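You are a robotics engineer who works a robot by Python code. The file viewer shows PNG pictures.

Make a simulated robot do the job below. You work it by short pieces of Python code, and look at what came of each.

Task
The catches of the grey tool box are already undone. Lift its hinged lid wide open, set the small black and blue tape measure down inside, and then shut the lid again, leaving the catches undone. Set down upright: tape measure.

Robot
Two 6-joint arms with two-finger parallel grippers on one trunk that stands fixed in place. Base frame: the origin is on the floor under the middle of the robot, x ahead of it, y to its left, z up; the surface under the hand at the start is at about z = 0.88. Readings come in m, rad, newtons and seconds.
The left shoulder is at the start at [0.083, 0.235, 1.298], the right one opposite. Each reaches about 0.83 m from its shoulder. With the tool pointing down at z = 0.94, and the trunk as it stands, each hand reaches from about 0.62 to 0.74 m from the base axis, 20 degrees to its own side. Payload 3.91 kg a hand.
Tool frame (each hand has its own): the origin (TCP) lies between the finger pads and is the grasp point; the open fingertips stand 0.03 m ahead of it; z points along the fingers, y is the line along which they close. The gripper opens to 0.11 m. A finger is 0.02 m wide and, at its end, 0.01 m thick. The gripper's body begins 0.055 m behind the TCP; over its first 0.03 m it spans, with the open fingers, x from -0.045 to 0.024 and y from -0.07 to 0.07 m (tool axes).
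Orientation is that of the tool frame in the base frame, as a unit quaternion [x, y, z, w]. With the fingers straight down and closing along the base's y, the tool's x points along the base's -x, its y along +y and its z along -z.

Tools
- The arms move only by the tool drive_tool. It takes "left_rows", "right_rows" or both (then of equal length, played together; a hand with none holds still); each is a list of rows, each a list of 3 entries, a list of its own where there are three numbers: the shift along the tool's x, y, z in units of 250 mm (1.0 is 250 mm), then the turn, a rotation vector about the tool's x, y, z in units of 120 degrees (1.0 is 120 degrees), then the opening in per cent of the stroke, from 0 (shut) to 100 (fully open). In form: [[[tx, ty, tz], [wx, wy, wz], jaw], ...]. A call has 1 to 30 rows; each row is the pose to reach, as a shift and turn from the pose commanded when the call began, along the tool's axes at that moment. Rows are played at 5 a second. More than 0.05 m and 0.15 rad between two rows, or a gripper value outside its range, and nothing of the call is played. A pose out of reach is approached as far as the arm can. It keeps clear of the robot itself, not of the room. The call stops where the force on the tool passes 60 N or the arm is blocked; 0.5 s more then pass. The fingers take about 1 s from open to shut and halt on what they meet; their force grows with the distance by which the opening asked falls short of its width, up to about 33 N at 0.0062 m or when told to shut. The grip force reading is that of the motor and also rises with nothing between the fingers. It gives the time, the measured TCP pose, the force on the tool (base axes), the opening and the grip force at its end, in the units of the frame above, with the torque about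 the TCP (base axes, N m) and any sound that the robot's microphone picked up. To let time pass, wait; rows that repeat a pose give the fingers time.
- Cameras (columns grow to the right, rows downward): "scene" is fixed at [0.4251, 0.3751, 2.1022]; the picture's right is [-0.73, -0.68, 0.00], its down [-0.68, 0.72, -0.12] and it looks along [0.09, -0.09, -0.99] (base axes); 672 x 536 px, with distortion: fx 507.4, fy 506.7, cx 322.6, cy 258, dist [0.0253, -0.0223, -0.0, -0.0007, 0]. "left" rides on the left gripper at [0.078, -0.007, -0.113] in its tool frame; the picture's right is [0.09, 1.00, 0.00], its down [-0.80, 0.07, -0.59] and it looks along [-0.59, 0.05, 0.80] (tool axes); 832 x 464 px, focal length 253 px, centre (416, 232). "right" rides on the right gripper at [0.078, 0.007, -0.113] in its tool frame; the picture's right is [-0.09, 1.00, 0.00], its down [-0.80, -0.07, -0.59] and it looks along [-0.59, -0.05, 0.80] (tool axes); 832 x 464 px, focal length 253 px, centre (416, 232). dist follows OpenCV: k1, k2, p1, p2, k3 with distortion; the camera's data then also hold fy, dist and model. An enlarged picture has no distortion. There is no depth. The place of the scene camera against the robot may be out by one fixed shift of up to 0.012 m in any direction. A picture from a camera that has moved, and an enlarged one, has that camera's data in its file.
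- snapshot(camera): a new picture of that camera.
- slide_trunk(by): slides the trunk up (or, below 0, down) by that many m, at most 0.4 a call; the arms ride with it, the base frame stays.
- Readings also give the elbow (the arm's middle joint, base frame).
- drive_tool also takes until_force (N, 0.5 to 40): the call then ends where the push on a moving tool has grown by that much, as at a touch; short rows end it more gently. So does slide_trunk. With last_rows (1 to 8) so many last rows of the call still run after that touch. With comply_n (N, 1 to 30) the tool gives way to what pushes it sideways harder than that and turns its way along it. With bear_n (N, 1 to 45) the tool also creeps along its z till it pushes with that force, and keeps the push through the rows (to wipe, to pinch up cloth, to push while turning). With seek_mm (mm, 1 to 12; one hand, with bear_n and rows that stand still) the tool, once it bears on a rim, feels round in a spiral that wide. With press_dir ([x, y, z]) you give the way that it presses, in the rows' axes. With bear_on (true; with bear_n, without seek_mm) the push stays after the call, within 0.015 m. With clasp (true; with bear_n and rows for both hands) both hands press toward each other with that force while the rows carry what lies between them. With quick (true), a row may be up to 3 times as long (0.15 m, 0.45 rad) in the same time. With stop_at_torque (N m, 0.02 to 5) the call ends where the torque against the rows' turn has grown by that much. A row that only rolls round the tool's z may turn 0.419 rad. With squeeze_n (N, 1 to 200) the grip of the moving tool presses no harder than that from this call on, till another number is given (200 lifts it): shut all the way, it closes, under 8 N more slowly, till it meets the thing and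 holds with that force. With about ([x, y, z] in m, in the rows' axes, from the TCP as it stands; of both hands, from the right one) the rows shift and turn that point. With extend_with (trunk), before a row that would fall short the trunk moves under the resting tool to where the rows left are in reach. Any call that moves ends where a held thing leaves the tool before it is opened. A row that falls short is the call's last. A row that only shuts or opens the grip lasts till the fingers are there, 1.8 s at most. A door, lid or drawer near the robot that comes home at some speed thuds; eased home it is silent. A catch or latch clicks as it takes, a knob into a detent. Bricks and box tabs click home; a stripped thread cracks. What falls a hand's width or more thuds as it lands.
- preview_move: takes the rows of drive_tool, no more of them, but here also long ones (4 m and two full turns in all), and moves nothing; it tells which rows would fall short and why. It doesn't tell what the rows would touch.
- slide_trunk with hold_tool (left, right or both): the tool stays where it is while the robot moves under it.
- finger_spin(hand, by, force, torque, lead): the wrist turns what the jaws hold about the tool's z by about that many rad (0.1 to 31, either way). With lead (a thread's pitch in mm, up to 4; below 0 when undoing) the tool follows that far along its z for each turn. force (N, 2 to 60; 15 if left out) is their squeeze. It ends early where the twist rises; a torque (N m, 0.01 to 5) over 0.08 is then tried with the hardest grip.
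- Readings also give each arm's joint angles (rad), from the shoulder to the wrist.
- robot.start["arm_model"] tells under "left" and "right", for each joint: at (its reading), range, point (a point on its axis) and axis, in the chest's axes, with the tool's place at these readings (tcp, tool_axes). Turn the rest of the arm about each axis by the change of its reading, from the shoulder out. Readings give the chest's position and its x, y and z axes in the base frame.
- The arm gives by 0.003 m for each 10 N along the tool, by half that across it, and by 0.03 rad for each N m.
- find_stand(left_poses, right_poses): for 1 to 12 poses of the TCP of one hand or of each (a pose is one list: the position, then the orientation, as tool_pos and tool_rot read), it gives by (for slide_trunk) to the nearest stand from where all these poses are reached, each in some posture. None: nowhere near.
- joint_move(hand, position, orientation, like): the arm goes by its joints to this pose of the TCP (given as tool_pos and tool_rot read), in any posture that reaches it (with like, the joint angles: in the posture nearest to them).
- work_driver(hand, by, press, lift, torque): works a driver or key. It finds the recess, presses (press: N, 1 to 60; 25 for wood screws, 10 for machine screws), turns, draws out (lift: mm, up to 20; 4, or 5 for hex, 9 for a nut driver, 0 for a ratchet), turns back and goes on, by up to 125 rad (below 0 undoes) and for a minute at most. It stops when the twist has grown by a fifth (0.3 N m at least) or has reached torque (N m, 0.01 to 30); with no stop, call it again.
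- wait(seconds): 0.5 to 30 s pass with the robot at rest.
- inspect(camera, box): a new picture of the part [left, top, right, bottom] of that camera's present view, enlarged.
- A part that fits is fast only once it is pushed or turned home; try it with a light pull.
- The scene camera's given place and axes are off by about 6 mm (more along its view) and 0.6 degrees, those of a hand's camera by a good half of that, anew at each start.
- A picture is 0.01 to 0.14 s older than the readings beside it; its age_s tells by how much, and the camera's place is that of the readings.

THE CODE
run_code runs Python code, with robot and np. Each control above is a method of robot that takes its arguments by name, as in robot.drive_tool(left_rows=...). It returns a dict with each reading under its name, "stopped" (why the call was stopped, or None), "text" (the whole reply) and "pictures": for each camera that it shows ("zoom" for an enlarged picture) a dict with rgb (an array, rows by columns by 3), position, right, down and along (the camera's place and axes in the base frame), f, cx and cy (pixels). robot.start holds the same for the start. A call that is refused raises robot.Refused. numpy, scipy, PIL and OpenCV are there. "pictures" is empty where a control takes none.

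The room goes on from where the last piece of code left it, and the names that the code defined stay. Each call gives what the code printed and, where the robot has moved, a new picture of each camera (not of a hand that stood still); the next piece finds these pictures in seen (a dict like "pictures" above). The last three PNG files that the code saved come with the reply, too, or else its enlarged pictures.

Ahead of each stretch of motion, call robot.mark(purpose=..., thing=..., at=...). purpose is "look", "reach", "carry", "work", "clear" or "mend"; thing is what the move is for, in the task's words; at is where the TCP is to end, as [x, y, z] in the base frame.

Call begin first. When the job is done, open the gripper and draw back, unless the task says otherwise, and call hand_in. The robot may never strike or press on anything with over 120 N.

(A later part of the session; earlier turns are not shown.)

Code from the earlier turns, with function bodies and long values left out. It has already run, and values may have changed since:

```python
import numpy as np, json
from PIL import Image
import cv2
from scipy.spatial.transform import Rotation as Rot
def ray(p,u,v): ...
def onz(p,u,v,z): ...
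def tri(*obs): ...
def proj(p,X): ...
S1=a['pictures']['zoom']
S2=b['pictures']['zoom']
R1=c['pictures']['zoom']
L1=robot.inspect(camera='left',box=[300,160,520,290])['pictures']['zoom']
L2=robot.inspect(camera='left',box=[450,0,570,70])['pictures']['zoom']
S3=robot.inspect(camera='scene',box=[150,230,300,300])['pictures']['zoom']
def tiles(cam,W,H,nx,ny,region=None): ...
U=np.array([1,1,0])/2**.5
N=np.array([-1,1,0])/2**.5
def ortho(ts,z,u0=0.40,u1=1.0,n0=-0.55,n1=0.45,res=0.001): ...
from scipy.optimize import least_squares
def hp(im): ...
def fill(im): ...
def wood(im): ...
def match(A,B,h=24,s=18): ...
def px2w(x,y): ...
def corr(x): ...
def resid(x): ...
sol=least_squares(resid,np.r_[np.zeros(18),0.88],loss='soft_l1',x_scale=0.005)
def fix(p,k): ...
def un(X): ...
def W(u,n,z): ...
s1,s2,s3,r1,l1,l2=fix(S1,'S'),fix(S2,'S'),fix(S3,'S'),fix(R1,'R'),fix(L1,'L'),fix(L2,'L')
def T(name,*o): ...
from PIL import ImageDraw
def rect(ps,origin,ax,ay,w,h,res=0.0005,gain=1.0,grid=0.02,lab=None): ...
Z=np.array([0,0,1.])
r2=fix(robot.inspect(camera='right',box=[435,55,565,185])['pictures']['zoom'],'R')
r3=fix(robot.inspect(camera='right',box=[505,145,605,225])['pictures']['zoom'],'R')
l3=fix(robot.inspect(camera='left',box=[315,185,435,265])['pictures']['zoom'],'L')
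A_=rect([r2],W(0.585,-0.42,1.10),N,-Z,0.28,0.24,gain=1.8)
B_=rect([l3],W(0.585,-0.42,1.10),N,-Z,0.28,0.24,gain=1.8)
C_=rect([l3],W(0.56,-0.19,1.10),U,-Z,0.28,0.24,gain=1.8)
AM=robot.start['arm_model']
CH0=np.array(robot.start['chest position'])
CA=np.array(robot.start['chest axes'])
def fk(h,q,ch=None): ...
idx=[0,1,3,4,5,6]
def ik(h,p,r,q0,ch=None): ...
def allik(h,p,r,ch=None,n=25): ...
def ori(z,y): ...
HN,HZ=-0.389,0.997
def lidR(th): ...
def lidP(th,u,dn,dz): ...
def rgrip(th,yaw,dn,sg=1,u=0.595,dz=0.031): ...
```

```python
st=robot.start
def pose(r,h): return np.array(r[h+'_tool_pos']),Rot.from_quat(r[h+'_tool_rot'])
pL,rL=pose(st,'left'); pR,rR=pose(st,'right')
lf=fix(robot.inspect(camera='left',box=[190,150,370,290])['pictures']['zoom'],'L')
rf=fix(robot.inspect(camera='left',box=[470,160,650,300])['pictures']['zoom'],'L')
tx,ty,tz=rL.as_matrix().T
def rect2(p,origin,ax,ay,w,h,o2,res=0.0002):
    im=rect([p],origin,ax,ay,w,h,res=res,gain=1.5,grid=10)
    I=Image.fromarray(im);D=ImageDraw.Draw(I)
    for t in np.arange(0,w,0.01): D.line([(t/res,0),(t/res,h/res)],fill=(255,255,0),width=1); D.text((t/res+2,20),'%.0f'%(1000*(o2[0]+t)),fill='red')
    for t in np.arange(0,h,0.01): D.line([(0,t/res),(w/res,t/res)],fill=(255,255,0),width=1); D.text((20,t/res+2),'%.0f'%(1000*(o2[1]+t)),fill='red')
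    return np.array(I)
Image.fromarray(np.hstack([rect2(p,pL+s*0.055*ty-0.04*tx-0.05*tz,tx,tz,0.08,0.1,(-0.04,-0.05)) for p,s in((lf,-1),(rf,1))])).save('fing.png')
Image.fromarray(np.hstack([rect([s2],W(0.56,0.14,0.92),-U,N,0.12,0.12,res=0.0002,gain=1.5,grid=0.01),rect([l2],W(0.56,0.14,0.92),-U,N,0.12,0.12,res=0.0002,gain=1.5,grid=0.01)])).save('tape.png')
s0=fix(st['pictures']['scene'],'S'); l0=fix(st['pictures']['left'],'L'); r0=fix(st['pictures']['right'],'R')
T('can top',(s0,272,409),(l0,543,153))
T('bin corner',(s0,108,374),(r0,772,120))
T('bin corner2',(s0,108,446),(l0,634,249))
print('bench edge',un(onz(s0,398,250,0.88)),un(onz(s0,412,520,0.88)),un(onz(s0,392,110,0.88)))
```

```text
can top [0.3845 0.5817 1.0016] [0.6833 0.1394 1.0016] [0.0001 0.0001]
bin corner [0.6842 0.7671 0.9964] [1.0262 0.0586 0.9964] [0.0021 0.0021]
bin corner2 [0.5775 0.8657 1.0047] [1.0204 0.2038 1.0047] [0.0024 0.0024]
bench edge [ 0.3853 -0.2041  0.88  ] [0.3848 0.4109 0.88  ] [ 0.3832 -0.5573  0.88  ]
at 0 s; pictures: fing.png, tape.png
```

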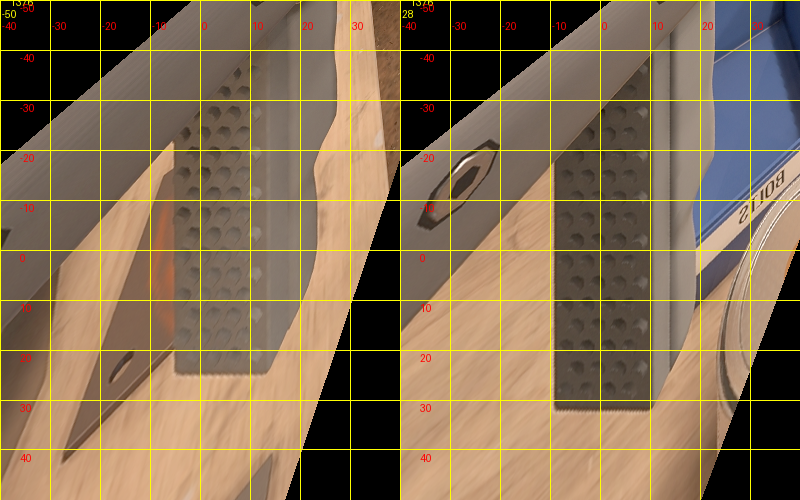

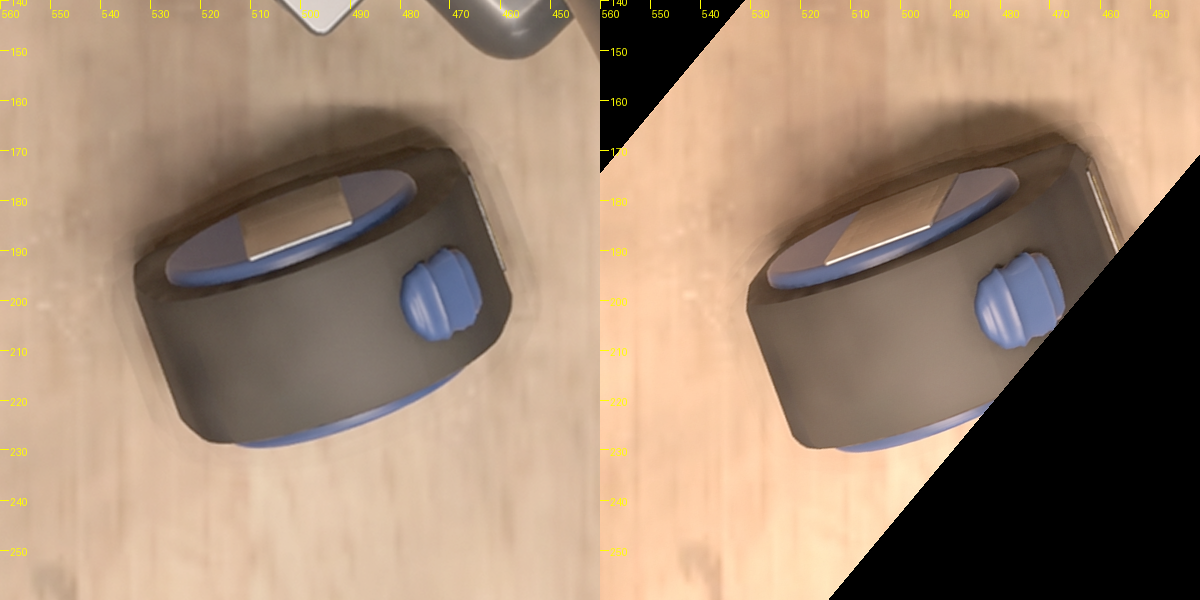

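```python
FT={}
for k,cam,bx in (('La','left',[300,160,350,210]),('Lb','left',[480,175,530,225]),('Ra','right',[305,182,355,232]),('Rb','right',[480,170,530,220])):
    FT[k]=robot.inspect(camera=cam,box=bx)['pictures']['zoom']
print({k:(v['rgb'].shape,v['f'],v['cx'],v['cy']) for k,v in FT.items()})
ims=[]
for k,v in FT.items():
    I=Image.fromarray((255*(v['rgb']/255.)**.7).astype(np.uint8));D=ImageDraw.Draw(I)
    p_,r_=(pL,rL) if k[0]=='L' else (pR,rR)
    for sx in(1,-1):
        x,y=proj(v,p_+r_.apply([sx*0.01,-0.055 if k[1]=='a' else 0.055,0.03])); D.ellipse([x-3,y-3,x+3,y+3],outline='red'); print(k,sx,round(x),round(y))
    ims.append(np.array(I))
Image.fromarray(np.vstack([np.hstack(ims[:2]),np.hstack(ims[2:])])).save('ft.png')
```

```text
{'La': ((464, 832, 3), 2349.1, 1260.5, 668.2), 'Lb': ((464, 832, 3), 2349.1, -409.9, 529.0), 'Ra': ((464, 832, 3), 2349.1, 1214.1, 464.0), 'Rb': ((464, 832, 3), 2349.1, -409.9, 575.4)}
La 1 444 147
La -1 477 411
Lb 1 412 143
Lb -1 331 388
Ra 1 378 79
Ra -1 460 326
Rb 1 400 59
Rb -1 366 324
at 0 s; pictures: ft.png
```

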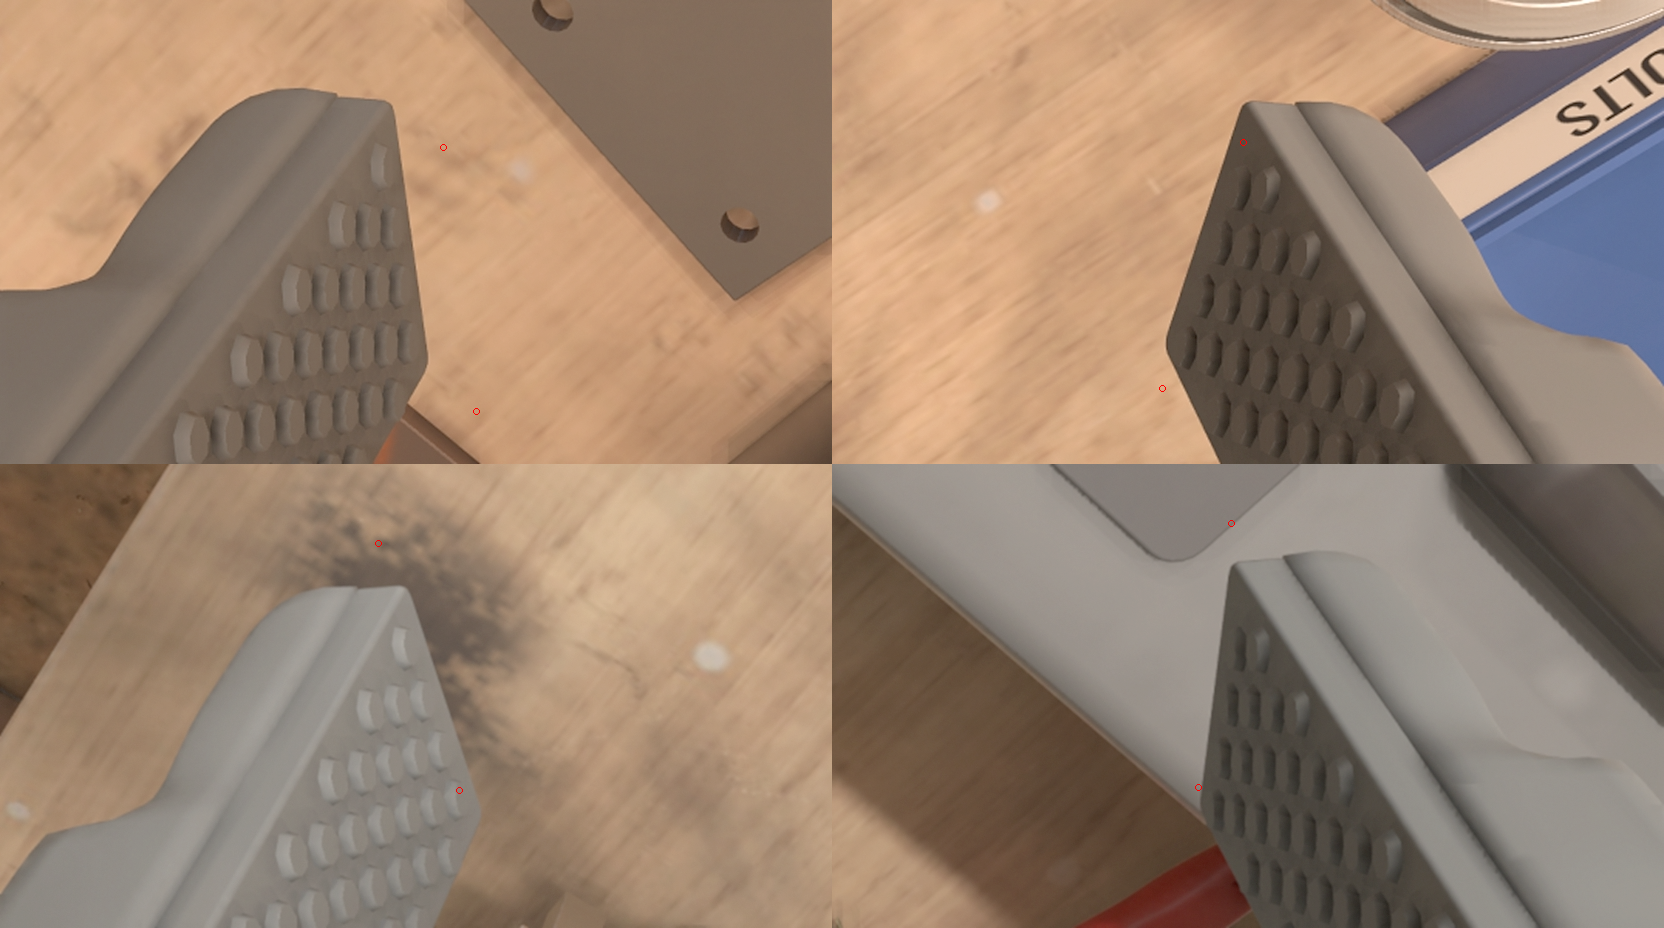

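```python
FO=[('La',1,392,98),('La',-1,429,364),('Lb',1,412,99),('Lb',-1,332,345),('Ra',1,406,120),('Ra',-1,483,348),('Rb',1,399,96),('Rb',-1,368,342)]
def resid2(x):
    r=resid(x[:19]); c=corr(x); out=[]
    for k,sx,u_,v_ in FO:
        p=FT[k]; q=dict(p); q['position']=p['position']+c[k[0]][0]
        for a_ in('right','down','along'): q[a_]=c[k[0]][1].apply(p[a_])
        p_,r_=(pL,rL) if k[0]=='L' else (pR,rR)
        out+=list((proj(q,p_+r_.apply([sx*x[19],-x[20] if k[1]=='a' else x[20],x[21]]))-[u_,v_])/4)
    return np.r_[r,out,(x[19]-0.01)/0.0005,(x[20]-0.055)/0.0005,(x[21]-0.03)/0.001]
sol2=least_squares(resid2,np.r_[sol.x,0.01,0.055,0.03],x_scale=0.005,loss='soft_l1',f_scale=2)
print(sol2.x[:18].reshape(3,6),sol2.x[18:],sol2.fun[-19:].round(1),np.median(np.abs(sol2.fun[:-38])))
CC=corr(sol2.x)
HC={'L':(rL.inv().apply(CC['L'][0]),rL.inv()*CC['L'][1]*rL),'R':(rR.inv().apply(CC['R'][0]),rR.inv()*CC['R'][1]*rR)}
def fixh(p,k,r):
    q=dict(p); q['position']=p['position']+r.apply(HC[k][0]); Rr=r*HC[k][1]*r.inv()
    for a_ in('right','down','along'): q[a_]=Rr.apply(p[a_])
    return q
s1,s2,s3,r1,l1,l2=fix(S1,'S'),fix(S2,'S'),fix(S3,'S'),fix(R1,'R'),fix(L1,'L'),fix(L2,'L')
T('patch fr',(s1,556,287),(r1,372,118))
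T('patch fl',(s1,448,291),(r1,429,187))
T('patch bl',(s1,445,119),(r1,303,299))
T('patch br',(s1,552,116),(r1,245,243))
T('patch2 fr',(s1,175,299),(r1,547,327))
T('patch2 fl',(s1,66,304),(r1,582,372))
T('tape clip', (s2,253,283),(l2,426,239));T('tape clip',(s2,318,256),(l2,358,181))
T('tape button', (s2,378,303),(l2,376,50))
s5=fix(robot.inspect(camera='scene',box=[198,246,246,276])['pictures']['zoom'],'S')
```

```text
[[ 0.0071  0.0013 -0.0076  0.002  -0.0014 -0.0016]
 [-0.0036 -0.0012  0.0019  0.0046 -0.0017 -0.0017]
 [ 0.0044  0.0019 -0.0016  0.0014  0.0005 -0.0017]] [0.8776 0.0096 0.0553 0.0298] [ 0.2  0.6  0.1  0.2 -0.  -0.3  0.1 -0.3 -0.  -0.5 -0.2  0.2 -0.1 -0.1
 -0.   0.2 -0.7  0.5 -0.2] 0.15299681801049514
patch fr [0.5899 0.2705 1.0597] [ 0.6084 -0.2258  1.0597] [0.0006 0.0006]
patch fl [0.6457 0.3265 1.0574] [ 0.6874 -0.2258  1.0574] [0.0003 0.0003]
patch bl [0.7373 0.2344 1.0565] [ 0.6871 -0.3556  1.0565] [0. 0.]
patch br [0.6798 0.1787 1.0574] [ 0.6071 -0.3543  1.0574] [0.0006 0.0006]
patch2 fr [0.7861 0.4672 1.0604] [ 0.8862 -0.2255  1.0604] [0.0004 0.0004]
patch2 fl [0.8437 0.5244 1.0572] [ 0.9674 -0.2258  1.0572] [0.0004 0.0004]
tape clip [0.2308 0.4963 0.9388] [0.5142 0.1878 0.9388] [0.0001 0.0001]
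tape clip [0.222  0.4767 0.9409] [0.4941 0.1801 0.9409] [0.0002 0.0002]
tape button [0.1992 0.4744 0.9404] [0.4763 0.1946 0.9404] [0.0001 0.0001]
at 0 s; pictures: 032_zoom.png
```

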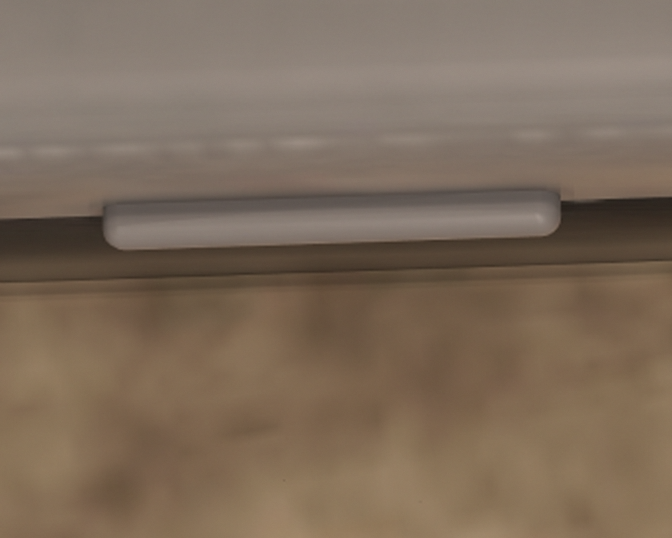

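```python
HN,HZ=-0.391,0.995
def show(h,seq,q,ch=None):
    for name,(p,r) in seq:
        q,e=ik(h,p,r,q,ch); pts=fk(h,q,ch)[2]
        print('%-10s e %.4f'%(name,e),q.round(2),'elbow',un(pts[3]).round(2),'wrist',un(pts[5]).round(2))
    return q
def hookR(b,yaw=0):
    b=np.radians(b); return Rot.from_rotvec(Z*np.radians(yaw))*ori(-N*np.cos(b)-Z*np.sin(b),U)
def downR(xang,tilt=0):
    a=np.radians(xang); x=np.array([np.cos(a),np.sin(a),0]); return ori(-Z,np.cross(-Z,x))*Rot.from_rotvec([0,np.radians(tilt),0])
print(un(hookR(25).as_matrix()[:,0]),downR(180).as_quat())
from scipy.spatial.transform import Slerp
def lerp(A,B,n):
    s=Slerp([0,1],Rot.concatenate([A[1],B[1]])); return [('%.2f'%t,(A[0]*(1-t)+B[0]*t,s(t))) for t in np.linspace(0,1,n+1)[1:]]
PH=(W(0.787,-0.11,1.03),hookR(28))
q=show('left',lerp((pL,rL),PH,5)+[('hook',(W(0.787,-0.165,1.0),hookR(28))),('hook25',(W(0.787,-0.18,1.095),hookR(28)))],st['left_joint angles'])
print('tape 66'); q1_=show('left',lerp(PH,(W(0.5,0.2,1.03),downR(66)),4)+[('g',(W(0.5,0.2,0.925),downR(66)))]+lerp((W(0.5,0.2,1.08),downR(66)),(W(0.69,-0.28,1.08),downR(135)),4)+[('in',(W(0.69,-0.28,0.925),downR(135)))],q)
print('tape 246'); q1_=show('left',lerp(PH,(W(0.5,0.2,1.03),downR(246)),4)+[('g',(W(0.5,0.2,0.925),downR(246)))]+lerp((W(0.5,0.2,1.08),downR(246)),(W(0.69,-0.28,1.08),downR(135)),4)+[('in',(W(0.69,-0.28,0.925),downR(135)))],q)
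for sg in (1,-1):
    print('right',sg)
    g=rgrip(25,28,0.13,sg); pre=(g[0]-g[1].apply([0,0,0.07]),g[1])
    show('right',lerp((pR,rR),pre,6)+[(str(t),rgrip(t,28,0.13,sg)) for t in (25,45,65,85,100,115)],st['right_joint angles'])
```

```text
[-0.      0.4226 -0.9063] [ 0.  1.  0. -0.]
0.20       e 0.0000 [ 0.05  2.28  0.    2.12  2.23 -1.05  0.29] elbow [0.42 0.29 1.53] wrist [0.53 0.03 1.45]
0.40       e 0.0000 [-0.24  2.24  0.    2.01  2.26 -0.65 -0.06] elbow [0.45 0.27 1.51] wrist [0.59 0.04 1.38]
0.60       e 0.0275 [-0.55  2.28  0.    1.9   2.86 -0.29 -0.89] elbow [0.48 0.24 1.5 ] wrist [0.62 0.07 1.31]
0.80       e 0.1075 [-0.51  1.98  0.    1.89  2.86 -0.23 -1.24] elbow [0.48 0.31 1.42] wrist [0.63 0.12 1.26]
1.00       e 0.0000 [ 0.51  0.86  0.    0.95  1.77 -1.21 -1.29] elbow [0.52 0.17 1.12] wrist [0.79 0.06 1.12]
hook       e 0.0000 [ 0.61  0.73  0.    0.81  1.66 -1.18 -1.35] elbow [0.52 0.12 1.11] wrist [0.79 0.   1.09]
hook25     e 0.0000 [ 0.67  0.8   0.    1.01  1.61 -1.23 -1.08] elbow [0.54 0.13 1.13] wrist [ 0.79 -0.01  1.18]
tape 66
0.25       e 0.0000 [ 0.25  1.05  0.    1.32  1.77 -1.32 -1.34] elbow [0.5  0.26 1.14] wrist [0.74 0.11 1.16]
0.50       e 0.0000 [-0.06  1.31  0.    1.65  1.82 -1.27 -1.47] elbow [0.47 0.34 1.21] wrist [0.68 0.14 1.19]
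0.75       e 0.0148 [-0.64  1.87  0.    1.91  2.03 -0.8  -1.73] elbow [0.47 0.34 1.39] wrist [0.61 0.16 1.2 ]
1.00       e 0.0580 [-0.74  1.87  0.    2.24  1.34 -1.   -1.32] elbow [0.47 0.34 1.39] wrist [0.51 0.13 1.19]
g          e 0.0000 [-0.8   1.51  0.    2.12  1.13 -0.91 -1.52] elbow [0.41 0.41 1.3 ] wrist [0.5  0.2  1.12]
0.25       e 0.0000 [-0.44  2.01  0.    2.19  1.68 -0.96 -1.12] elbow [0.48 0.31 1.43] wrist [0.55 0.08 1.27]
0.50       e 0.0471 [-0.73  2.57  0.    1.99  2.53 -0.4  -1.38] elbow [0.49 0.14 1.52] wrist [0.59 0.02 1.28]
0.75       e 0.1422 [-0.69  2.57  0.    1.94  2.86 -0.28 -1.4 ] elbow [0.48 0.15 1.53] wrist [0.6  0.02 1.3 ]
1.00       e 0.2491 [-0.63  2.57  0.    1.95  2.86 -0.16 -1.09] elbow [0.47 0.15 1.54] wrist [0.6  0.01 1.32]
in         e 0.2978 [-0.99  2.57  0.    1.85  1.2   0.36  0.5 ] elbow [0.52 0.13 1.48] wrist [0.62 0.06 1.22]
tape 246
0.25       e 0.0000 [ 0.05  1.11  0.    1.61  1.57 -0.87 -0.34] elbow [0.47 0.31 1.14] wrist [0.68 0.11 1.15]
0.50       e 0.0000 [-0.38  1.53  0.    1.98  1.32 -0.64  0.64] elbow [0.45 0.38 1.28] wrist [0.59 0.14 1.19]
0.75       e 0.0313 [-0.67  1.87  0.    2.16  1.18 -0.68  1.48] elbow [0.47 0.34 1.39] wrist [0.54 0.13 1.2 ]
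1.00       e 0.0581 [-0.74  1.87  0.    2.24  1.34 -1.    1.82] elbow [0.47 0.34 1.39] wrist [0.51 0.13 1.19]
g          e 0.0000 [-0.81  1.51  0.    2.12  1.13 -0.91  1.62] elbow [0.41 0.41 1.3 ] wrist [0.5  0.2  1.12]
0.25       e 0.0000 [-0.23  1.73  0.    2.2   1.57 -1.3   1.26] elbow [0.47 0.35 1.35] wrist [0.55 0.08 1.27]
0.50       e 0.0248 [ 0.35  0.97  0.    1.99  1.18 -2.01  0.69] elbow [0.51 0.23 1.12] wrist [ 0.59 -0.01  1.27]
0.75       e 0.0496 [ 0.64  0.6   0.    1.61  0.77 -2.01 -0.04] elbow [0.51 0.08 1.09] wrist [ 0.65 -0.12  1.25]
1.00       e 0.0000 [ 1.08  0.33  0.    0.9   0.31 -1.98 -0.73] elbow [ 0.5  -0.08  1.17] wrist [ 0.69 -0.28  1.27]
in         e 0.0000 [ 0.98  0.26  0.    0.59  0.26 -1.57 -0.79] elbow [ 0.48 -0.08  1.13] wrist [ 0.69 -0.28  1.12]
right 1
0.17       e 0.0300 [ 2.03 -0.12  0.    0.03  0.69 -1.86  0.67] elbow [ 0.22 -0.31  1.45] wrist [ 0.49 -0.4   1.53]
0.33       e 0.0610 [ 1.9  -0.11  0.    0.03  0.88 -1.71  0.67] elbow [ 0.23 -0.34  1.41] wrist [ 0.5  -0.44  1.46]
0.50       e 0.0857 [ 1.73 -0.1   0.    0.03  1.1  -1.54  0.57] elbow [ 0.23 -0.36  1.36] wrist [ 0.49 -0.48  1.36]
0.67       e 0.0976 [ 1.52 -0.11  0.    0.03  1.42 -1.39  0.32] elbow [ 0.22 -0.38  1.29] wrist [ 0.48 -0.51  1.24]
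0.83       e 0.0886 [ 1.28 -0.15  0.    0.03  1.82 -1.28 -0.04] elbow [ 0.21 -0.37  1.2 ] wrist [ 0.45 -0.49  1.09]
1.00       e 0.0571 [ 1.08 -0.23  0.    0.03  2.19 -1.26 -0.37] elbow [ 0.19 -0.34  1.14] wrist [ 0.42 -0.43  0.98]
25         e 0.0295 [ 1.15 -0.32  0.    0.03  2.23 -1.05 -0.37] elbow [ 0.21 -0.32  1.16] wrist [ 0.46 -0.38  1.02]
45         e 0.0000 [ 0.78 -0.35  0.    0.8   1.88 -0.8   0.36] elbow [ 0.16 -0.28  1.07] wrist [ 0.43 -0.38  1.05]
65         e 0.0000 [ 0.81 -0.31  0.    0.75  2.14 -0.75  0.5 ] elbow [ 0.16 -0.3   1.07] wrist [ 0.43 -0.4   1.05]
85         e 0.0000 [ 0.85 -0.28  0.    0.67  2.42 -0.7   0.6 ] elbow [ 0.16 -0.31  1.08] wrist [ 0.43 -0.42  1.04]
100        e 0.0000 [ 0.89 -0.25  0.    0.58  2.64 -0.68  0.68] elbow [ 0.16 -0.32  1.09] wrist [ 0.43 -0.43  1.03]
115        e 0.0000 [ 0.93 -0.24  0.    0.47  2.84 -0.67  0.75] elbow [ 0.17 -0.33  1.1 ] wrist [ 0.43 -0.44  1.02]
right -1
0.17       e 0.0511 [ 2.1  -0.22  0.    0.03  0.33 -1.79  0.33] elbow [ 0.23 -0.27  1.45] wrist [ 0.5  -0.32  1.54]
0.33       e 0.1053 [ 2.03 -0.3   0.    0.03  0.21 -1.54  0.13] elbow [ 0.24 -0.26  1.42] wrist [ 0.52 -0.3   1.48]
0.50       e 0.1557 [ 1.91 -0.37  0.    0.03  0.11 -1.24 -0.08] elbow [ 0.25 -0.26  1.38] wrist [ 0.54 -0.29  1.41]
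0.67       e 0.1883 [ 1.49 -0.19  0.    0.03  1.46 -0.8  -1.93] elbow [ 0.23 -0.35  1.27] wrist [ 0.5  -0.46  1.21]
0.83       e 0.0244 [ 0.51 -0.4   0.    1.46  0.93 -0.88 -1.96] elbow [ 0.11 -0.23  1.02] wrist [ 0.34 -0.38  1.11]
1.00       e 0.0000 [ 0.56 -0.33  0.    1.1   1.51 -0.95 -2.79] elbow [ 0.11 -0.26  1.02] wrist [ 0.37 -0.4   1.03]
25         e 0.0000 [ 0.75 -0.38  0.    0.81  1.64 -0.83 -2.96] elbow [ 0.15 -0.27  1.06] wrist [ 0.43 -0.37  1.04]
45         e 0.0000 [ 0.78 -0.35  0.    0.8   1.88 -0.8  -2.78] elbow [ 0.16 -0.28  1.07] wrist [ 0.43 -0.38  1.05]
65         e 0.0000 [ 0.81 -0.31  0.    0.75  2.14 -0.75 -2.65] elbow [ 0.16 -0.3   1.07] wrist [ 0.43 -0.4   1.05]
85         e 0.0000 [ 0.85 -0.28  0.    0.67  2.42 -0.7  -2.54] elbow [ 0.16 -0.31  1.08] wrist [ 0.43 -0.42  1.04]
100        e 0.0000 [ 0.89 -0.25  0.    0.58  2.64 -0.68 -2.47] elbow [ 0.16 -0.32  1.09] wrist [ 0.43 -0.43  1.03]
115        e 0.0000 [ 0.93 -0.24  0.    0.47  2.84 -0.67 -2.39] elbow [ 0.17 -0.33  1.1 ] wrist [ 0.43 -0.44  1.02]
at 0 s; pictures: none, as the robot has not moved
```

```python
FL=Rot.from_rotvec([0,0,np.pi])
for dzt in (0,0.05,0.1):
    ch=CH0+[0,0,dzt]; print('--- trunk',dzt)
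    for tilt in (0,15):
        q=[-0.8,1.4,0,2.1,1.1,-0.9,1.6]; s=''
        for z in (0.925,0.95,0.975,1.0,1.03,1.06):
            q,e=ik('left',W(0.497,0.199,z),downR(246,tilt),q,ch); s+=' | %.3f %.2f %.2f'%(e,q[0],q[1])
        print('tape tilt',tilt,un(downR(246,tilt).apply([0,0,1])).round(2),s)
        for xa in (315,135):
          for u_ in (0.68,0.72):
            q=[1,0.3,0,0.6,0.3,-1.6,2.3 if xa==315 else -0.8]; s=''
            for z in (0.93,1.0,1.07):
                q,e=ik('left',W(u_,-0.29,z),downR(xa,tilt),q,ch); s+=' | %.3f q4 %.2f q6 %.2f q7 %.2f'%(e,q[3],q[5],q[6])
            print('  box',xa,u_,s)
    for yaw in (20,28):
        q=[0.75,-0.38,0,0.81,1.64,-0.83,0.2]; s=''
        for th in (25,30,45,70,100,115):
            q,e=ik('right',*rgrip(th,yaw,0.13),q,ch); s+=' | %.3f %.2f %.2f'%(e,q[1],q[3])
        print('right yaw',yaw,s)
```

```text
--- trunk 0
tape tilt 0 [ 0.  0. -1.]  | 0.000 -0.81 1.50 | 0.005 -1.03 1.87 | 0.024 -0.95 1.87 | 0.040 -0.86 1.87 | 0.058 -0.74 1.87 | 0.073 -0.61 1.87
  box 315 0.68  | 0.000 q4 0.63 q6 -1.60 q7 2.37 | 0.000 q4 0.81 q6 -1.81 q7 2.40 | 0.000 q4 0.90 q6 -1.97 q7 2.43
  box 315 0.72  | 0.007 q4 0.12 q6 -1.32 q7 2.26 | 0.000 q4 0.44 q6 -1.61 q7 2.31 | 0.000 q4 0.59 q6 -1.80 q7 2.33
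  box 135 0.68  | 0.000 q4 0.63 q6 -1.60 q7 -0.77 | 0.000 q4 0.81 q6 -1.81 q7 -0.74 | 0.000 q4 0.90 q6 -1.97 q7 -0.72
  box 135 0.72  | 0.007 q4 0.12 q6 -1.32 q7 -0.88 | 0.000 q4 0.44 q6 -1.61 q7 -0.83 | 0.000 q4 0.59 q6 -1.80 q7 -0.81
tape tilt 15 [-0.24 -0.09 -0.97]  | 0.000 -0.73 1.48 | 0.001 -1.01 1.87 | 0.019 -0.94 1.87 | 0.036 -0.86 1.87 | 0.054 -0.76 1.87 | 0.069 -0.65 1.87
  box 315 0.68  | 0.000 q4 0.90 q6 -1.53 q7 2.37 | 0.000 q4 1.04 q6 -1.71 q7 2.44 | 0.000 q4 1.12 q6 -1.86 q7 2.50
  box 315 0.72  | 0.000 q4 0.58 q6 -1.40 q7 2.26 | 0.000 q4 0.79 q6 -1.60 q7 2.34 | 0.000 q4 0.88 q6 -1.75 q7 2.39
  box 135 0.68  | 0.010 q4 0.12 q6 -1.49 q7 -0.75 | 0.000 q4 0.35 q6 -1.75 q7 -0.77 | 0.000 q4 0.55 q6 -1.97 q7 -0.78
  box 135 0.72  | 0.030 q4 0.12 q6 -1.42 q7 -0.80 | 0.018 q4 0.12 q6 -1.56 q7 -0.82 | 0.010 q4 0.12 q6 -1.69 q7 -0.84
right yaw 20  | 0.011 -0.40 0.90 | 0.008 -0.40 0.93 | 0.000 -0.39 0.97 | 0.000 -0.33 0.92 | 0.000 -0.25 0.78 | 0.000 -0.23 0.68
right yaw 28  | 0.000 -0.38 0.81 | 0.000 -0.37 0.81 | 0.000 -0.35 0.80 | 0.000 -0.30 0.73 | 0.000 -0.25 0.58 | 0.000 -0.24 0.47
--- trunk 0.05
tape tilt 0 [ 0.  0. -1.]  | 0.000 -0.65 1.16 | 0.000 -0.71 1.31 | 0.000 -0.81 1.50 | 0.005 -1.03 1.87 | 0.027 -0.93 1.87 | 0.046 -0.82 1.87
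  box 315 0.68  | 0.000 q4 0.33 q6 -1.37 q7 2.33 | 0.000 q4 0.69 q6 -1.67 q7 2.38 | 0.000 q4 0.85 q6 -1.86 q7 2.41
  box 315 0.72  | 0.019 q4 0.12 q6 -1.20 q7 2.26 | 0.002 q4 0.12 q6 -1.36 q7 2.26 | 0.000 q4 0.50 q6 -1.68 q7 2.32
  box 135 0.68  | 0.000 q4 0.33 q6 -1.37 q7 -0.81 | 0.000 q4 0.69 q6 -1.67 q7 -0.76 | 0.000 q4 0.85 q6 -1.86 q7 -0.73
  box 135 0.72  | 0.019 q4 0.12 q6 -1.20 q7 -0.88 | 0.002 q4 0.12 q6 -1.36 q7 -0.88 | 0.000 q4 0.50 q6 -1.68 q7 -0.82
tape tilt 15 [-0.24 -0.09 -0.97]  | 0.000 -0.58 1.19 | 0.000 -0.64 1.32 | 0.000 -0.73 1.48 | 0.001 -1.01 1.87 | 0.022 -0.93 1.87 | 0.042 -0.83 1.87
  box 315 0.68  | 0.000 q4 0.73 q6 -1.37 q7 2.31 | 0.000 q4 0.95 q6 -1.59 q7 2.39 | 0.000 q4 1.07 q6 -1.75 q7 2.46
  box 315 0.72  | 0.000 q4 0.12 q6 -1.10 q7 2.11 | 0.000 q4 0.66 q6 -1.46 q7 2.29 | 0.000 q4 0.82 q6 -1.65 q7 2.36
  box 135 0.68  | 0.022 q4 0.12 q6 -1.38 q7 -0.74 | 0.005 q4 0.12 q6 -1.53 q7 -0.76 | 0.000 q4 0.44 q6 -1.83 q7 -0.77
  box 135 0.72  | 0.042 q4 0.12 q6 -1.31 q7 -0.78 | 0.026 q4 0.12 q6 -1.46 q7 -0.80 | 0.015 q4 0.12 q6 -1.60 q7 -0.82
right yaw 20  | 0.001 -0.40 0.76 | 0.000 -0.40 0.77 | 0.000 -0.37 0.78 | 0.000 -0.31 0.72 | 0.000 -0.24 0.51 | 0.000 -0.21 0.26
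right yaw 28  | 0.000 -0.35 0.55 | 0.000 -0.34 0.55 | 0.000 -0.32 0.53 | 0.000 -0.28 0.41 | 0.005 -0.24 0.12 | 0.014 -0.22 0.28
--- trunk 0.1
tape tilt 0 [ 0.  0. -1.]  | 0.000 -0.57 0.95 | 0.000 -0.61 1.05 | 0.000 -0.65 1.16 | 0.000 -0.71 1.31 | 0.000 -0.84 1.56 | 0.013 -1.00 1.87
  box 315 0.68  | 0.013 q4 0.12 q6 -1.14 q7 2.30 | 0.000 q4 0.49 q6 -1.48 q7 2.35 | 0.000 q4 0.75 q6 -1.73 q7 2.39
  box 315 0.72  | 0.034 q4 0.12 q6 -1.08 q7 2.26 | 0.014 q4 0.12 q6 -1.25 q7 2.26 | 0.000 q4 0.27 q6 -1.48 q7 2.28
  box 135 0.68  | 0.013 q4 0.12 q6 -1.14 q7 -0.84 | 0.000 q4 0.49 q6 -1.48 q7 -0.79 | 0.000 q4 0.75 q6 -1.73 q7 -0.75
  box 135 0.72  | 0.034 q4 0.12 q6 -1.08 q7 -0.88 | 0.014 q4 0.12 q6 -1.25 q7 -0.88 | 0.000 q4 0.27 q6 -1.48 q7 -0.86
tape tilt 15 [-0.24 -0.09 -0.97]  | 0.000 -0.50 1.00 | 0.000 -0.54 1.09 | 0.000 -0.58 1.19 | 0.000 -0.64 1.32 | 0.000 -0.76 1.53 | 0.008 -0.98 1.87
  box 315 0.68  | 0.000 q4 0.44 q6 -1.16 q7 2.22 | 0.000 q4 0.80 q6 -1.44 q7 2.34 | 0.000 q4 0.99 q6 -1.64 q7 2.41
  box 315 0.72  | 0.016 q4 0.12 q6 -0.98 q7 2.09 | 0.000 q4 0.42 q6 -1.27 q7 2.20 | 0.000 q4 0.72 q6 -1.52 q7 2.31
  box 135 0.68  | 0.037 q4 0.12 q6 -1.26 q7 -0.73 | 0.017 q4 0.12 q6 -1.42 q7 -0.75 | 0.002 q4 0.12 q6 -1.57 q7 -0.77
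  box 135 0.72  | 0.057 q4 0.12 q6 -1.20 q7 -0.77 | 0.037 q4 0.12 q6 -1.36 q7 -0.79 | 0.022 q4 0.12 q6 -1.50 q7 -0.81
right yaw 20  | 0.000 -0.37 0.41 | 0.000 -0.36 0.43 | 0.000 -0.34 0.46 | 0.000 -0.28 0.34 | 0.010 -0.23 0.12 | 0.020 -0.21 0.12
right yaw 28  | 0.009 -0.33 0.12 | 0.009 -0.32 0.12 | 0.010 -0.31 0.12 | 0.015 -0.27 0.12 | 0.026 -0.24 0.12 | 0.034 -0.22 0.20
at 0 s; pictures: none, as the robot has not moved
```

```python
def hookT(b): return hookR(b)*FL
PHk=(W(0.787,-0.085,1.045),hookT(30))
qL0=np.array(st['left_joint angles']); qR0=np.array(st['right_joint angles'])
qPH,e=ik('left',*PHk,[0.51,0.86,0,0.95,1.77,-1.21,1.85]); print(qPH,e)
g=rgrip(26,28,0.13,1); PRs=(g[0]-g[1].apply([0,0,0.085]),g[1])
qPR,e=ik('right',*PRs,[0.56,-0.33,0,1.1,1.51,-0.95,0.3]); print(qPR,e,un(PRs[0]))
for h,a_,b_ in (('left',qL0,qPH),('right',qR0,qPR)):
    for t in np.linspace(0,1,11):
        p,r,pts=fk(h,a_*(1-t)+b_*t); print(h,'%.1f'%t,'tip',un(p+r.apply([0,0,.03])).round(3),'wrist',un(pts[5]).round(2),'elbow',un(pts[3]).round(2))
```

```text
[ 0.4743  0.9226  0.      1.0035  1.7932 -1.2312  1.8951] 6.556167776006184e-15
[ 0.5247 -0.3096  0.      1.146   1.5181 -0.971   0.3807] 4.202971131252937e-09 [ 0.5199 -0.3236  1.0624]
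left 0.0 tip [0.48  0.019 1.299] wrist [0.48 0.02 1.52] elbow [0.36 0.28 1.57]
left 0.1 tip [0.523 0.003 1.31 ] wrist [0.52 0.04 1.53] elbow [0.39 0.3  1.54]
left 0.2 tip [ 0.567 -0.008  1.318] wrist [0.56 0.07 1.53] elbow [0.42 0.32 1.5 ]
left 0.3 tip [ 0.612 -0.013  1.318] wrist [0.6  0.09 1.51] elbow [0.45 0.33 1.45]
left 0.4 tip [ 0.656 -0.016  1.31 ] wrist [0.64 0.11 1.49] elbow [0.47 0.33 1.4 ]
left 0.5 tip [ 0.699 -0.019  1.29 ] wrist [0.69 0.13 1.45] elbow [0.49 0.33 1.35]
left 0.6 tip [ 0.736 -0.023  1.258] wrist [0.72 0.14 1.4 ] elbow [0.51 0.31 1.3 ]
left 0.7 tip [ 0.767 -0.033  1.214] wrist [0.75 0.14 1.35] elbow [0.52 0.29 1.25]
left 0.8 tip [ 0.787 -0.05   1.159] wrist [0.77 0.13 1.28] elbow [0.53 0.27 1.21]
left 0.9 tip [ 0.795 -0.076  1.097] wrist [0.79 0.11 1.21] elbow [0.53 0.23 1.16]
left 1.0 tip [ 0.787 -0.111  1.03 ] wrist [0.79 0.08 1.14] elbow [0.52 0.19 1.13]
right 0.0 tip [ 0.477 -0.352  1.369] wrist [ 0.48 -0.35  1.59] elbow [ 0.21 -0.29  1.48]
right 0.1 tip [ 0.516 -0.346  1.312] wrist [ 0.49 -0.38  1.53] elbow [ 0.23 -0.31  1.43]
right 0.2 tip [ 0.547 -0.334  1.26 ] wrist [ 0.51 -0.4   1.47] elbow [ 0.24 -0.33  1.38]
right 0.3 tip [ 0.57  -0.318  1.215] wrist [ 0.51 -0.41  1.4 ] elbow [ 0.24 -0.34  1.33]
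right 0.4 tip [ 0.586 -0.301  1.178] wrist [ 0.51 -0.43  1.34] elbow [ 0.23 -0.35  1.27]
right 0.5 tip [ 0.596 -0.287  1.149] wrist [ 0.5  -0.43  1.28] elbow [ 0.22 -0.35  1.22]
right 0.6 tip [ 0.599 -0.277  1.127] wrist [ 0.48 -0.44  1.22] elbow [ 0.21 -0.34  1.17]
right 0.7 tip [ 0.596 -0.274  1.11 ] wrist [ 0.45 -0.43  1.16] elbow [ 0.19 -0.33  1.12]
right 0.8 tip [ 0.587 -0.279  1.096] wrist [ 0.42 -0.43  1.11] elbow [ 0.16 -0.31  1.08]
right 0.9 tip [ 0.57  -0.292  1.083] wrist [ 0.39 -0.42  1.06] elbow [ 0.13 -0.29  1.04]
right 1.0 tip [ 0.546 -0.311  1.069] wrist [ 0.35 -0.4   1.02] elbow [ 0.1  -0.26  1.02]
at 0 s; pictures: none, as the robot has not moved
```

```python
from scipy.interpolate import PchipInterpolator, CubicSpline
from scipy.spatial.transform import RotationSpline
CMD={'left':(pL,rL),'right':(pR,rR)}
def torows(h,poses,jaws,base=None):
    p0,r0=base or CMD[h]
    jaws=np.broadcast_to(jaws,(len(poses),))
    return [[list(map(float,r0.inv().apply(p-p0)/0.25)),list(map(float,(r0.inv()*r).as_rotvec()/np.radians(120))),float(j)] for (p,r),j in zip(poses,jaws)]
def steps(h,poses,base=None):
    P=[base or CMD[h]]+list(poses)
    return max(np.linalg.norm(b[0]-a[0]) for a,b in zip(P,P[1:])),max((a[1].inv()*b[1]).magnitude() for a,b in zip(P,P[1:]))
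def ease(n,k=0.25):
    t=(np.arange(n)+0.5)/n; v=np.minimum(1,np.minimum(t,1-t)/k); v=np.maximum(v,0.12); return np.cumsum(v)/v.sum()
def path(way,n=None,vmax=0.042,wmax=0.13,k=0.25):
    d=[max(np.linalg.norm(b[0]-a[0])/vmax,(a[1].inv()*b[1]).magnitude()/wmax,1e-3) for a,b in zip(way,way[1:])]
    s=np.r_[0,np.cumsum(d)]
    Pp=PchipInterpolator(s,np.array([un(w[0]) for w in way]))
    rv=np.array([(way[0][1].inv()*w[1]).as_rotvec() for w in way]); Rp=PchipInterpolator(s,rv)
    ss=np.linspace(0,s[-1],400); P=Pp(ss); Rr=Rot.from_rotvec(Rp(ss))
    ds=np.maximum(np.linalg.norm(np.diff(P,axis=0),axis=1)/vmax,(Rr[:-1].inv()*Rr[1:]).magnitude()/wmax); L=np.r_[0,np.cumsum(ds)]
    n=n or int(np.ceil(L[-1]/(1-k)))
    t=np.interp(ease(n,k)*L[-1],L,ss)
    return [(W(*Pp(x)),way[0][1]*Rot.from_rotvec(Rp(x))) for x in t]
def wristpose(w,r): return (w+r.apply([0,0,0.19]),r)
sl=Slerp([0,1],Rot.concatenate([rR,PRs[1]]))
w0=pR-rR.apply([0,0,.19]); w1=PRs[0]-PRs[1].apply([0,0,.19])
way=[(pR,rR)]+[wristpose(w0*(1-t)+w1*t-U*0.02*np.sin(np.pi*t),sl(t)) for t in (0.2,0.4,0.6,0.8)]+[PRs]
PP=path(way); print(len(PP),steps('right',PP))
q=qR0.copy(); q[3]=0.3
for p,r in PP:
    q,e=ik('right',p,r,q); print('%.3f'%e,q.round(2),[un(p+r.apply([0,s*0.065,.03])).round(3) for s in(1,-1)])
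print(robot.preview_move(right_rows=torows('right',PP,100))['text'])
```

```text
20 (np.float64(0.031129745500283898), 0.1254912624975288)
0.000 [ 2.12 -0.14  0.    0.06  0.5  -2.01  0.59] [array([ 0.528, -0.307,  1.362]), array([ 0.435, -0.399,  1.36 ])]
0.005 [ 2.12 -0.14  0.    0.03  0.53 -1.98  0.61] [array([ 0.53 , -0.303,  1.354]), array([ 0.437, -0.393,  1.347])]
0.014 [ 2.09 -0.15  0.    0.03  0.57 -1.95  0.64] [array([ 0.533, -0.296,  1.34 ]), array([ 0.439, -0.384,  1.326])]
0.027 [ 2.06 -0.16  0.    0.03  0.62 -1.9   0.67] [array([ 0.538, -0.287,  1.322]), array([ 0.443, -0.372,  1.297])]
0.041 [ 2.   -0.17  0.    0.03  0.68 -1.84  0.7 ] [array([ 0.544, -0.278,  1.301]), array([ 0.448, -0.357,  1.262])]
0.056 [ 1.95 -0.19  0.    0.03  0.75 -1.77  0.72] [array([ 0.55 , -0.269,  1.28 ]), array([ 0.456, -0.341,  1.227])]
0.068 [ 1.88 -0.2   0.    0.03  0.82 -1.7   0.71] [array([ 0.556, -0.262,  1.262]), array([ 0.464, -0.325,  1.195])]
0.079 [ 1.82 -0.2   0.    0.03  0.9  -1.62  0.69] [array([ 0.561, -0.257,  1.246]), array([ 0.473, -0.31 ,  1.166])]
0.088 [ 1.75 -0.2   0.    0.03  0.98 -1.54  0.65] [array([ 0.566, -0.256,  1.231]), array([ 0.483, -0.299,  1.141])]
0.095 [ 1.68 -0.2   0.    0.03  1.08 -1.47  0.58] [array([ 0.57 , -0.256,  1.218]), array([ 0.493, -0.288,  1.118])]
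0.100 [ 1.6  -0.2   0.    0.03  1.2  -1.4   0.48] [array([ 0.572, -0.259,  1.207]), array([ 0.503, -0.279,  1.098])]
0.102 [ 1.51 -0.19  0.    0.03  1.35 -1.34  0.36] [array([ 0.573, -0.265,  1.195]), array([ 0.513, -0.272,  1.08 ])]
0.101 [ 1.42 -0.19  0.    0.03  1.5  -1.29  0.21] [array([ 0.572, -0.273,  1.184]), array([ 0.522, -0.269,  1.065])]
0.097 [ 1.33 -0.19  0.    0.03  1.67 -1.26  0.06] [array([ 0.57 , -0.284,  1.173]), array([ 0.53 , -0.267,  1.051])]
0.090 [ 1.24 -0.2   0.    0.03  1.84 -1.25 -0.09] [array([ 0.566, -0.296,  1.161]), array([ 0.537, -0.267,  1.038])]
0.082 [ 1.17 -0.21  0.    0.03  1.98 -1.26 -0.2 ] [array([ 0.56, -0.31,  1.15]), array([ 0.541, -0.271,  1.027])]
0.074 [ 1.12 -0.21  0.    0.03  2.08 -1.27 -0.28] [array([ 0.555, -0.322,  1.14 ]), array([ 0.544, -0.275,  1.019])]
0.067 [ 1.09 -0.21  0.    0.03  2.14 -1.29 -0.32] [array([ 0.55 , -0.331,  1.133]), array([ 0.546, -0.279,  1.014])]
0.064 [ 1.07 -0.21  0.    0.03  2.18 -1.3  -0.35] [array([ 0.548, -0.337,  1.129]), array([ 0.546, -0.281,  1.011])]
0.062 [ 1.06 -0.21  0.    0.03  2.2  -1.3  -0.36] [array([ 0.546, -0.339,  1.127]), array([ 0.546, -0.282,  1.01 ])]
right hand would fall short: row 2, 3, 4, 5, 6, 7, 8, 9, 10, 11, 12, 13, 14, 15, 16, 17, 18, 19, 20 (row 2: joint 3, 5 at its end (1 is at the shoulder); short by 0.013 m and 0.035 rad; the last pose is in reach with the trunk moved by 0.1 m; with extend_with the robot looks for a place from which the rows are in reach)
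at 0 s; pictures: scene
```

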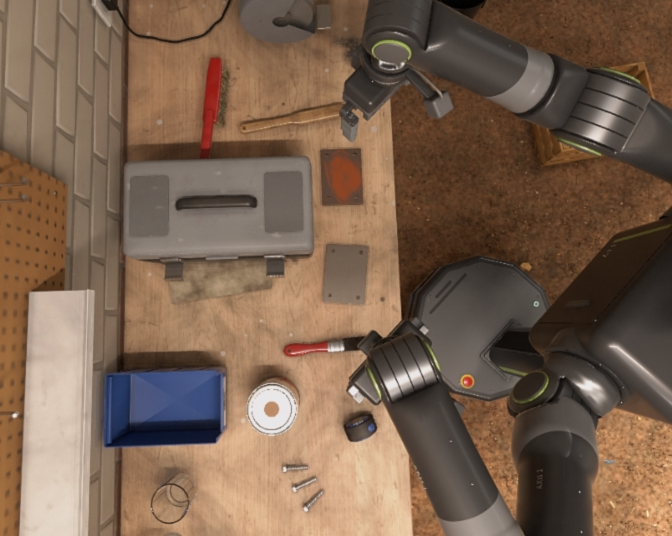

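```python
def P7(P): return list(map(float,P[0]))+list(map(float,P[1].as_quat()))
def fs(**k):
    r=robot.find_stand(**{a:[P7(p) for p in v] for a,v in k.items()}); return r.get('by')
print(robot.find_stand(right_poses=[P7(PRs)])['text'])
for yaw in (20,28,35,42):
  for dn in (0.11,0.13):
    g=rgrip(26,yaw,dn)
    print(yaw,dn,[fs(right_poses=[(g[0]-g[1].apply([0,0,b_]),g[1])]) for b_ in (0.085,0.05,0)],[fs(right_poses=[rgrip(t,yaw,dn)]) for t in (35,50,80,110)])
```

```text
by: -0.3
20 0.11 [-0.3, -0.3, -0.3] [-0.3, -0.2, -0.2, -0.3]
20 0.13 [-0.3, -0.4, -0.4] [-0.3, -0.3, -0.2, -0.2]
28 0.11 [-0.2, -0.3, -0.3] [-0.3, -0.3, -0.3, -0.3]
28 0.13 [-0.3, -0.3, -0.3] [-0.3, -0.2, -0.3, -0.3]
35 0.11 [-0.3, -0.3, -0.3] [-0.3, -0.3, -0.3, -0.3]
35 0.13 [-0.3, -0.3, -0.3] [-0.3, -0.3, -0.3, -0.3]
42 0.11 [-0.3, -0.3, -0.3] [-0.3, -0.3, -0.3, -0.3]
42 0.13 [-0.3, -0.3, -0.3] [-0.3, -0.3, -0.3, -0.3]
at 0 s; pictures: scene
```

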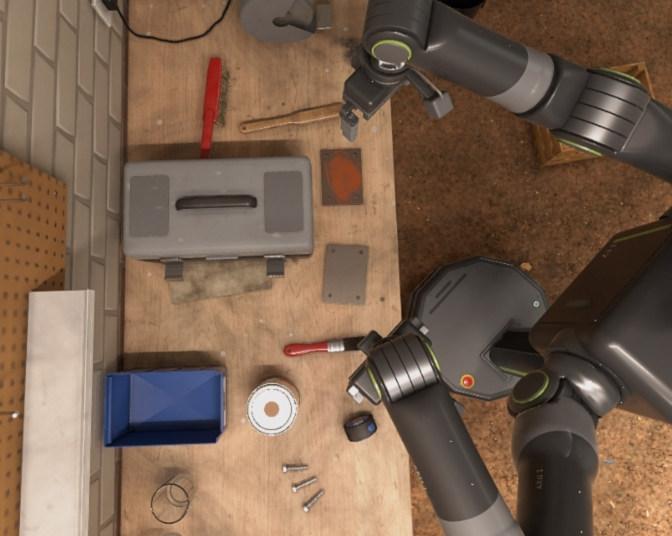

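```python
for q2 in (-0.35,-0.25,-0.15,-0.05,0.05,0.2):
    print(q2,[[fs(right_poses=[fk('right',[q1,q2,0,q4,1.7,-0.8,0.3])[:2]]) for q1 in (0.5,0.8,1.1)] for q4 in (0.6,1.1)])
print('left',[fs(left_poses=[p]) for p in (PHk,(W(0.787,-0.165,1.0),hookT(30)),(W(0.497,0.199,0.925),downR(246)),(W(0.69,-0.29,0.93),downR(315,15)),(W(0.69,-0.29,1.07),downR(315,15)))])
```

```text
-0.35 [[-0.6, -0.3, -0.1], [-0.3, -0.2, 0.0]]
-0.25 [[-0.5, -0.3, -0.1], [-0.2, -0.2, 0.0]]
-0.15 [[-0.3, -0.3, -0.1], [-0.2, -0.2, 0.0]]
-0.05 [[-0.2, -0.3, -0.1], [-0.2, -0.2, 0.0]]
0.05 [[-0.2, -0.3, -0.2], [-0.2, -0.2, 0.0]]
0.2 [[-0.2, -0.3, None], [-0.2, -0.1, 0.0]]
left [-0.1, -0.2, 0.0, -0.2, 0.0]
at 0 s; pictures: scene
```

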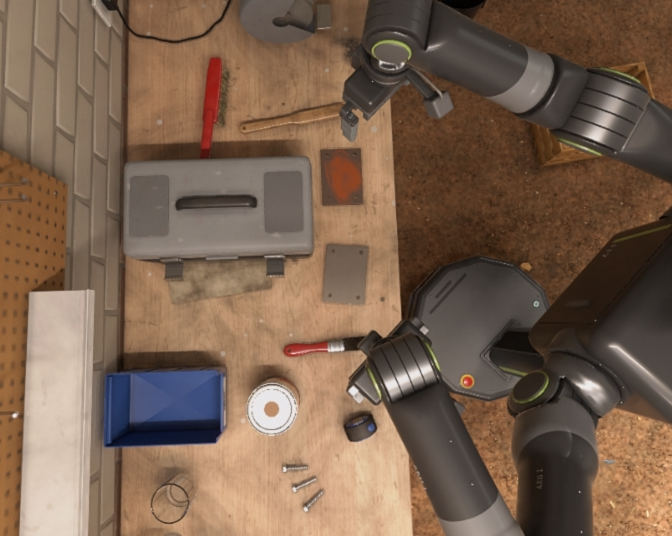

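```python
def pv(h,*poses):
    t=robot.preview_move(**{h+'_rows':torows(h,poses,100)})['text']; return t
for q in ([0.5,-0.3,0,1.1,1.7,-0.8,0.3],[0.5,-0.2,0,1.1,1.7,-0.8,0.3],[0.5,-0.1,0,1.1,1.7,-0.8,0.3],[0.5,0.1,0,1.1,1.7,-0.8,0.3],[0.8,-0.35,0,0.8,1.7,-0.8,0.3],[0.8,-0.25,0,0.8,1.7,-0.8,0.3],[0.8,-0.1,0,0.8,1.7,-0.8,0.3],[1.1,-0.35,0,0.8,1.7,-0.8,0.3]):
    print(q,pv('right',fk('right',q)[:2]))
for t in (26,35,50,80,110): print(t,pv('right',rgrip(t,28,0.13)))
```

```text
[0.5, -0.3, 0, 1.1, 1.7, -0.8, 0.3] right hand would fall short: row 1 (row 1: joint 3, 5 at its end (1 is at the shoulder); short by 0.346 m and 2.059 rad; the last pose is in reach with the trunk moved by 0.1 m; with extend_with the robot looks for a place from which the rows are in reach)
[0.5, -0.2, 0, 1.1, 1.7, -0.8, 0.3] right hand would fall short: row 1 (row 1: joint 3, 5 at its end (1 is at the shoulder); short by 0.369 m and 1.99 rad; another posture of the arm reaches the last pose; with extend_with the robot looks for a place from which the rows are in reach)
[0.5, -0.1, 0, 1.1, 1.7, -0.8, 0.3] right hand would fall short: row 1 (row 1: joint 3, 5 at its end (1 is at the shoulder); short by 0.396 m and 1.92 rad; another posture of the arm reaches the last pose; with extend_with the robot looks for a place from which the rows are in reach)
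[0.5, 0.1, 0, 1.1, 1.7, -0.8, 0.3] right hand would fall short: row 1 (row 1: joint 3, 5 at its end (1 is at the shoulder); short by 0.451 m and 1.815 rad; another posture of the arm reaches the last pose; with extend_with the robot looks for a place from which the rows are in reach)
[0.8, -0.35, 0, 0.8, 1.7, -0.8, 0.3] right hand would fall short: row 1 (row 1: joint 3, 5 at its end (1 is at the shoulder); short by 0.32 m and 1.937 rad; the last pose is in reach with the trunk moved by 0.05 m; with extend_with the robot looks for a place from which the rows are in reach)
[0.8, -0.25, 0, 0.8, 1.7, -0.8, 0.3] right hand would fall short: row 1 (row 1: joint 3, 5 at its end (1 is at the shoulder); short by 0.329 m and 1.885 rad; another posture of the arm reaches the last pose; with extend_with the robot looks for a place from which the rows are in reach)
[0.8, -0.1, 0, 0.8, 1.7, -0.8, 0.3] right hand would fall short: row 1 (row 1: joint 3, 5 at its end (1 is at the shoulder); short by 0.356 m and 1.833 rad; another posture of the arm reaches the last pose; with extend_with the robot looks for a place from which the rows are in reach)
[1.1, -0.35, 0, 0.8, 1.7, -0.8, 0.3] right hand would fall short: row 1 (row 1: joint 3, 5 at its end (1 is at the shoulder); short by 0.208 m and 1.868 rad; another posture of the arm reaches the last pose; with extend_with the robot looks for a place from which the rows are in reach)
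26 right hand would fall short: row 1 (row 1: joint 3, 5 at its end (1 is at the shoulder); short by 0.339 m and 1.868 rad; the last pose is in reach with the trunk moved by -0.3 m; with extend_with the robot looks for a place from which the rows are in reach)
35 right hand would fall short: row 1 (row 1: joint 3, 5 at its end (1 is at the shoulder); short by 0.323 m and 1.972 rad; the last pose is in reach with the trunk moved by 0.05 m; with extend_with the robot looks for a place from which the rows are in reach)
50 right hand would fall short: row 1 (row 1: joint 3, 5 at its end (1 is at the shoulder); short by 0.301 m and 2.164 rad; the last pose is in reach with the trunk moved by 0.05 m; with extend_with the robot looks for a place from which the rows are in reach)
80 right hand would fall short: row 1 (row 1: joint 3, 5 at its end (1 is at the shoulder); short by 0.288 m and 2.548 rad; another posture of the arm reaches the last pose; with extend_with the robot looks for a place from which the rows are in reach)
110 right hand would fall short: row 1 (row 1: joint 5 at its end (1 is at the shoulder); short by 0.308 m and 2.845 rad; another posture of the arm reaches the last pose; with extend_with the robot looks for a place from which the rows are in reach)
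at 0 s; pictures: scene
```

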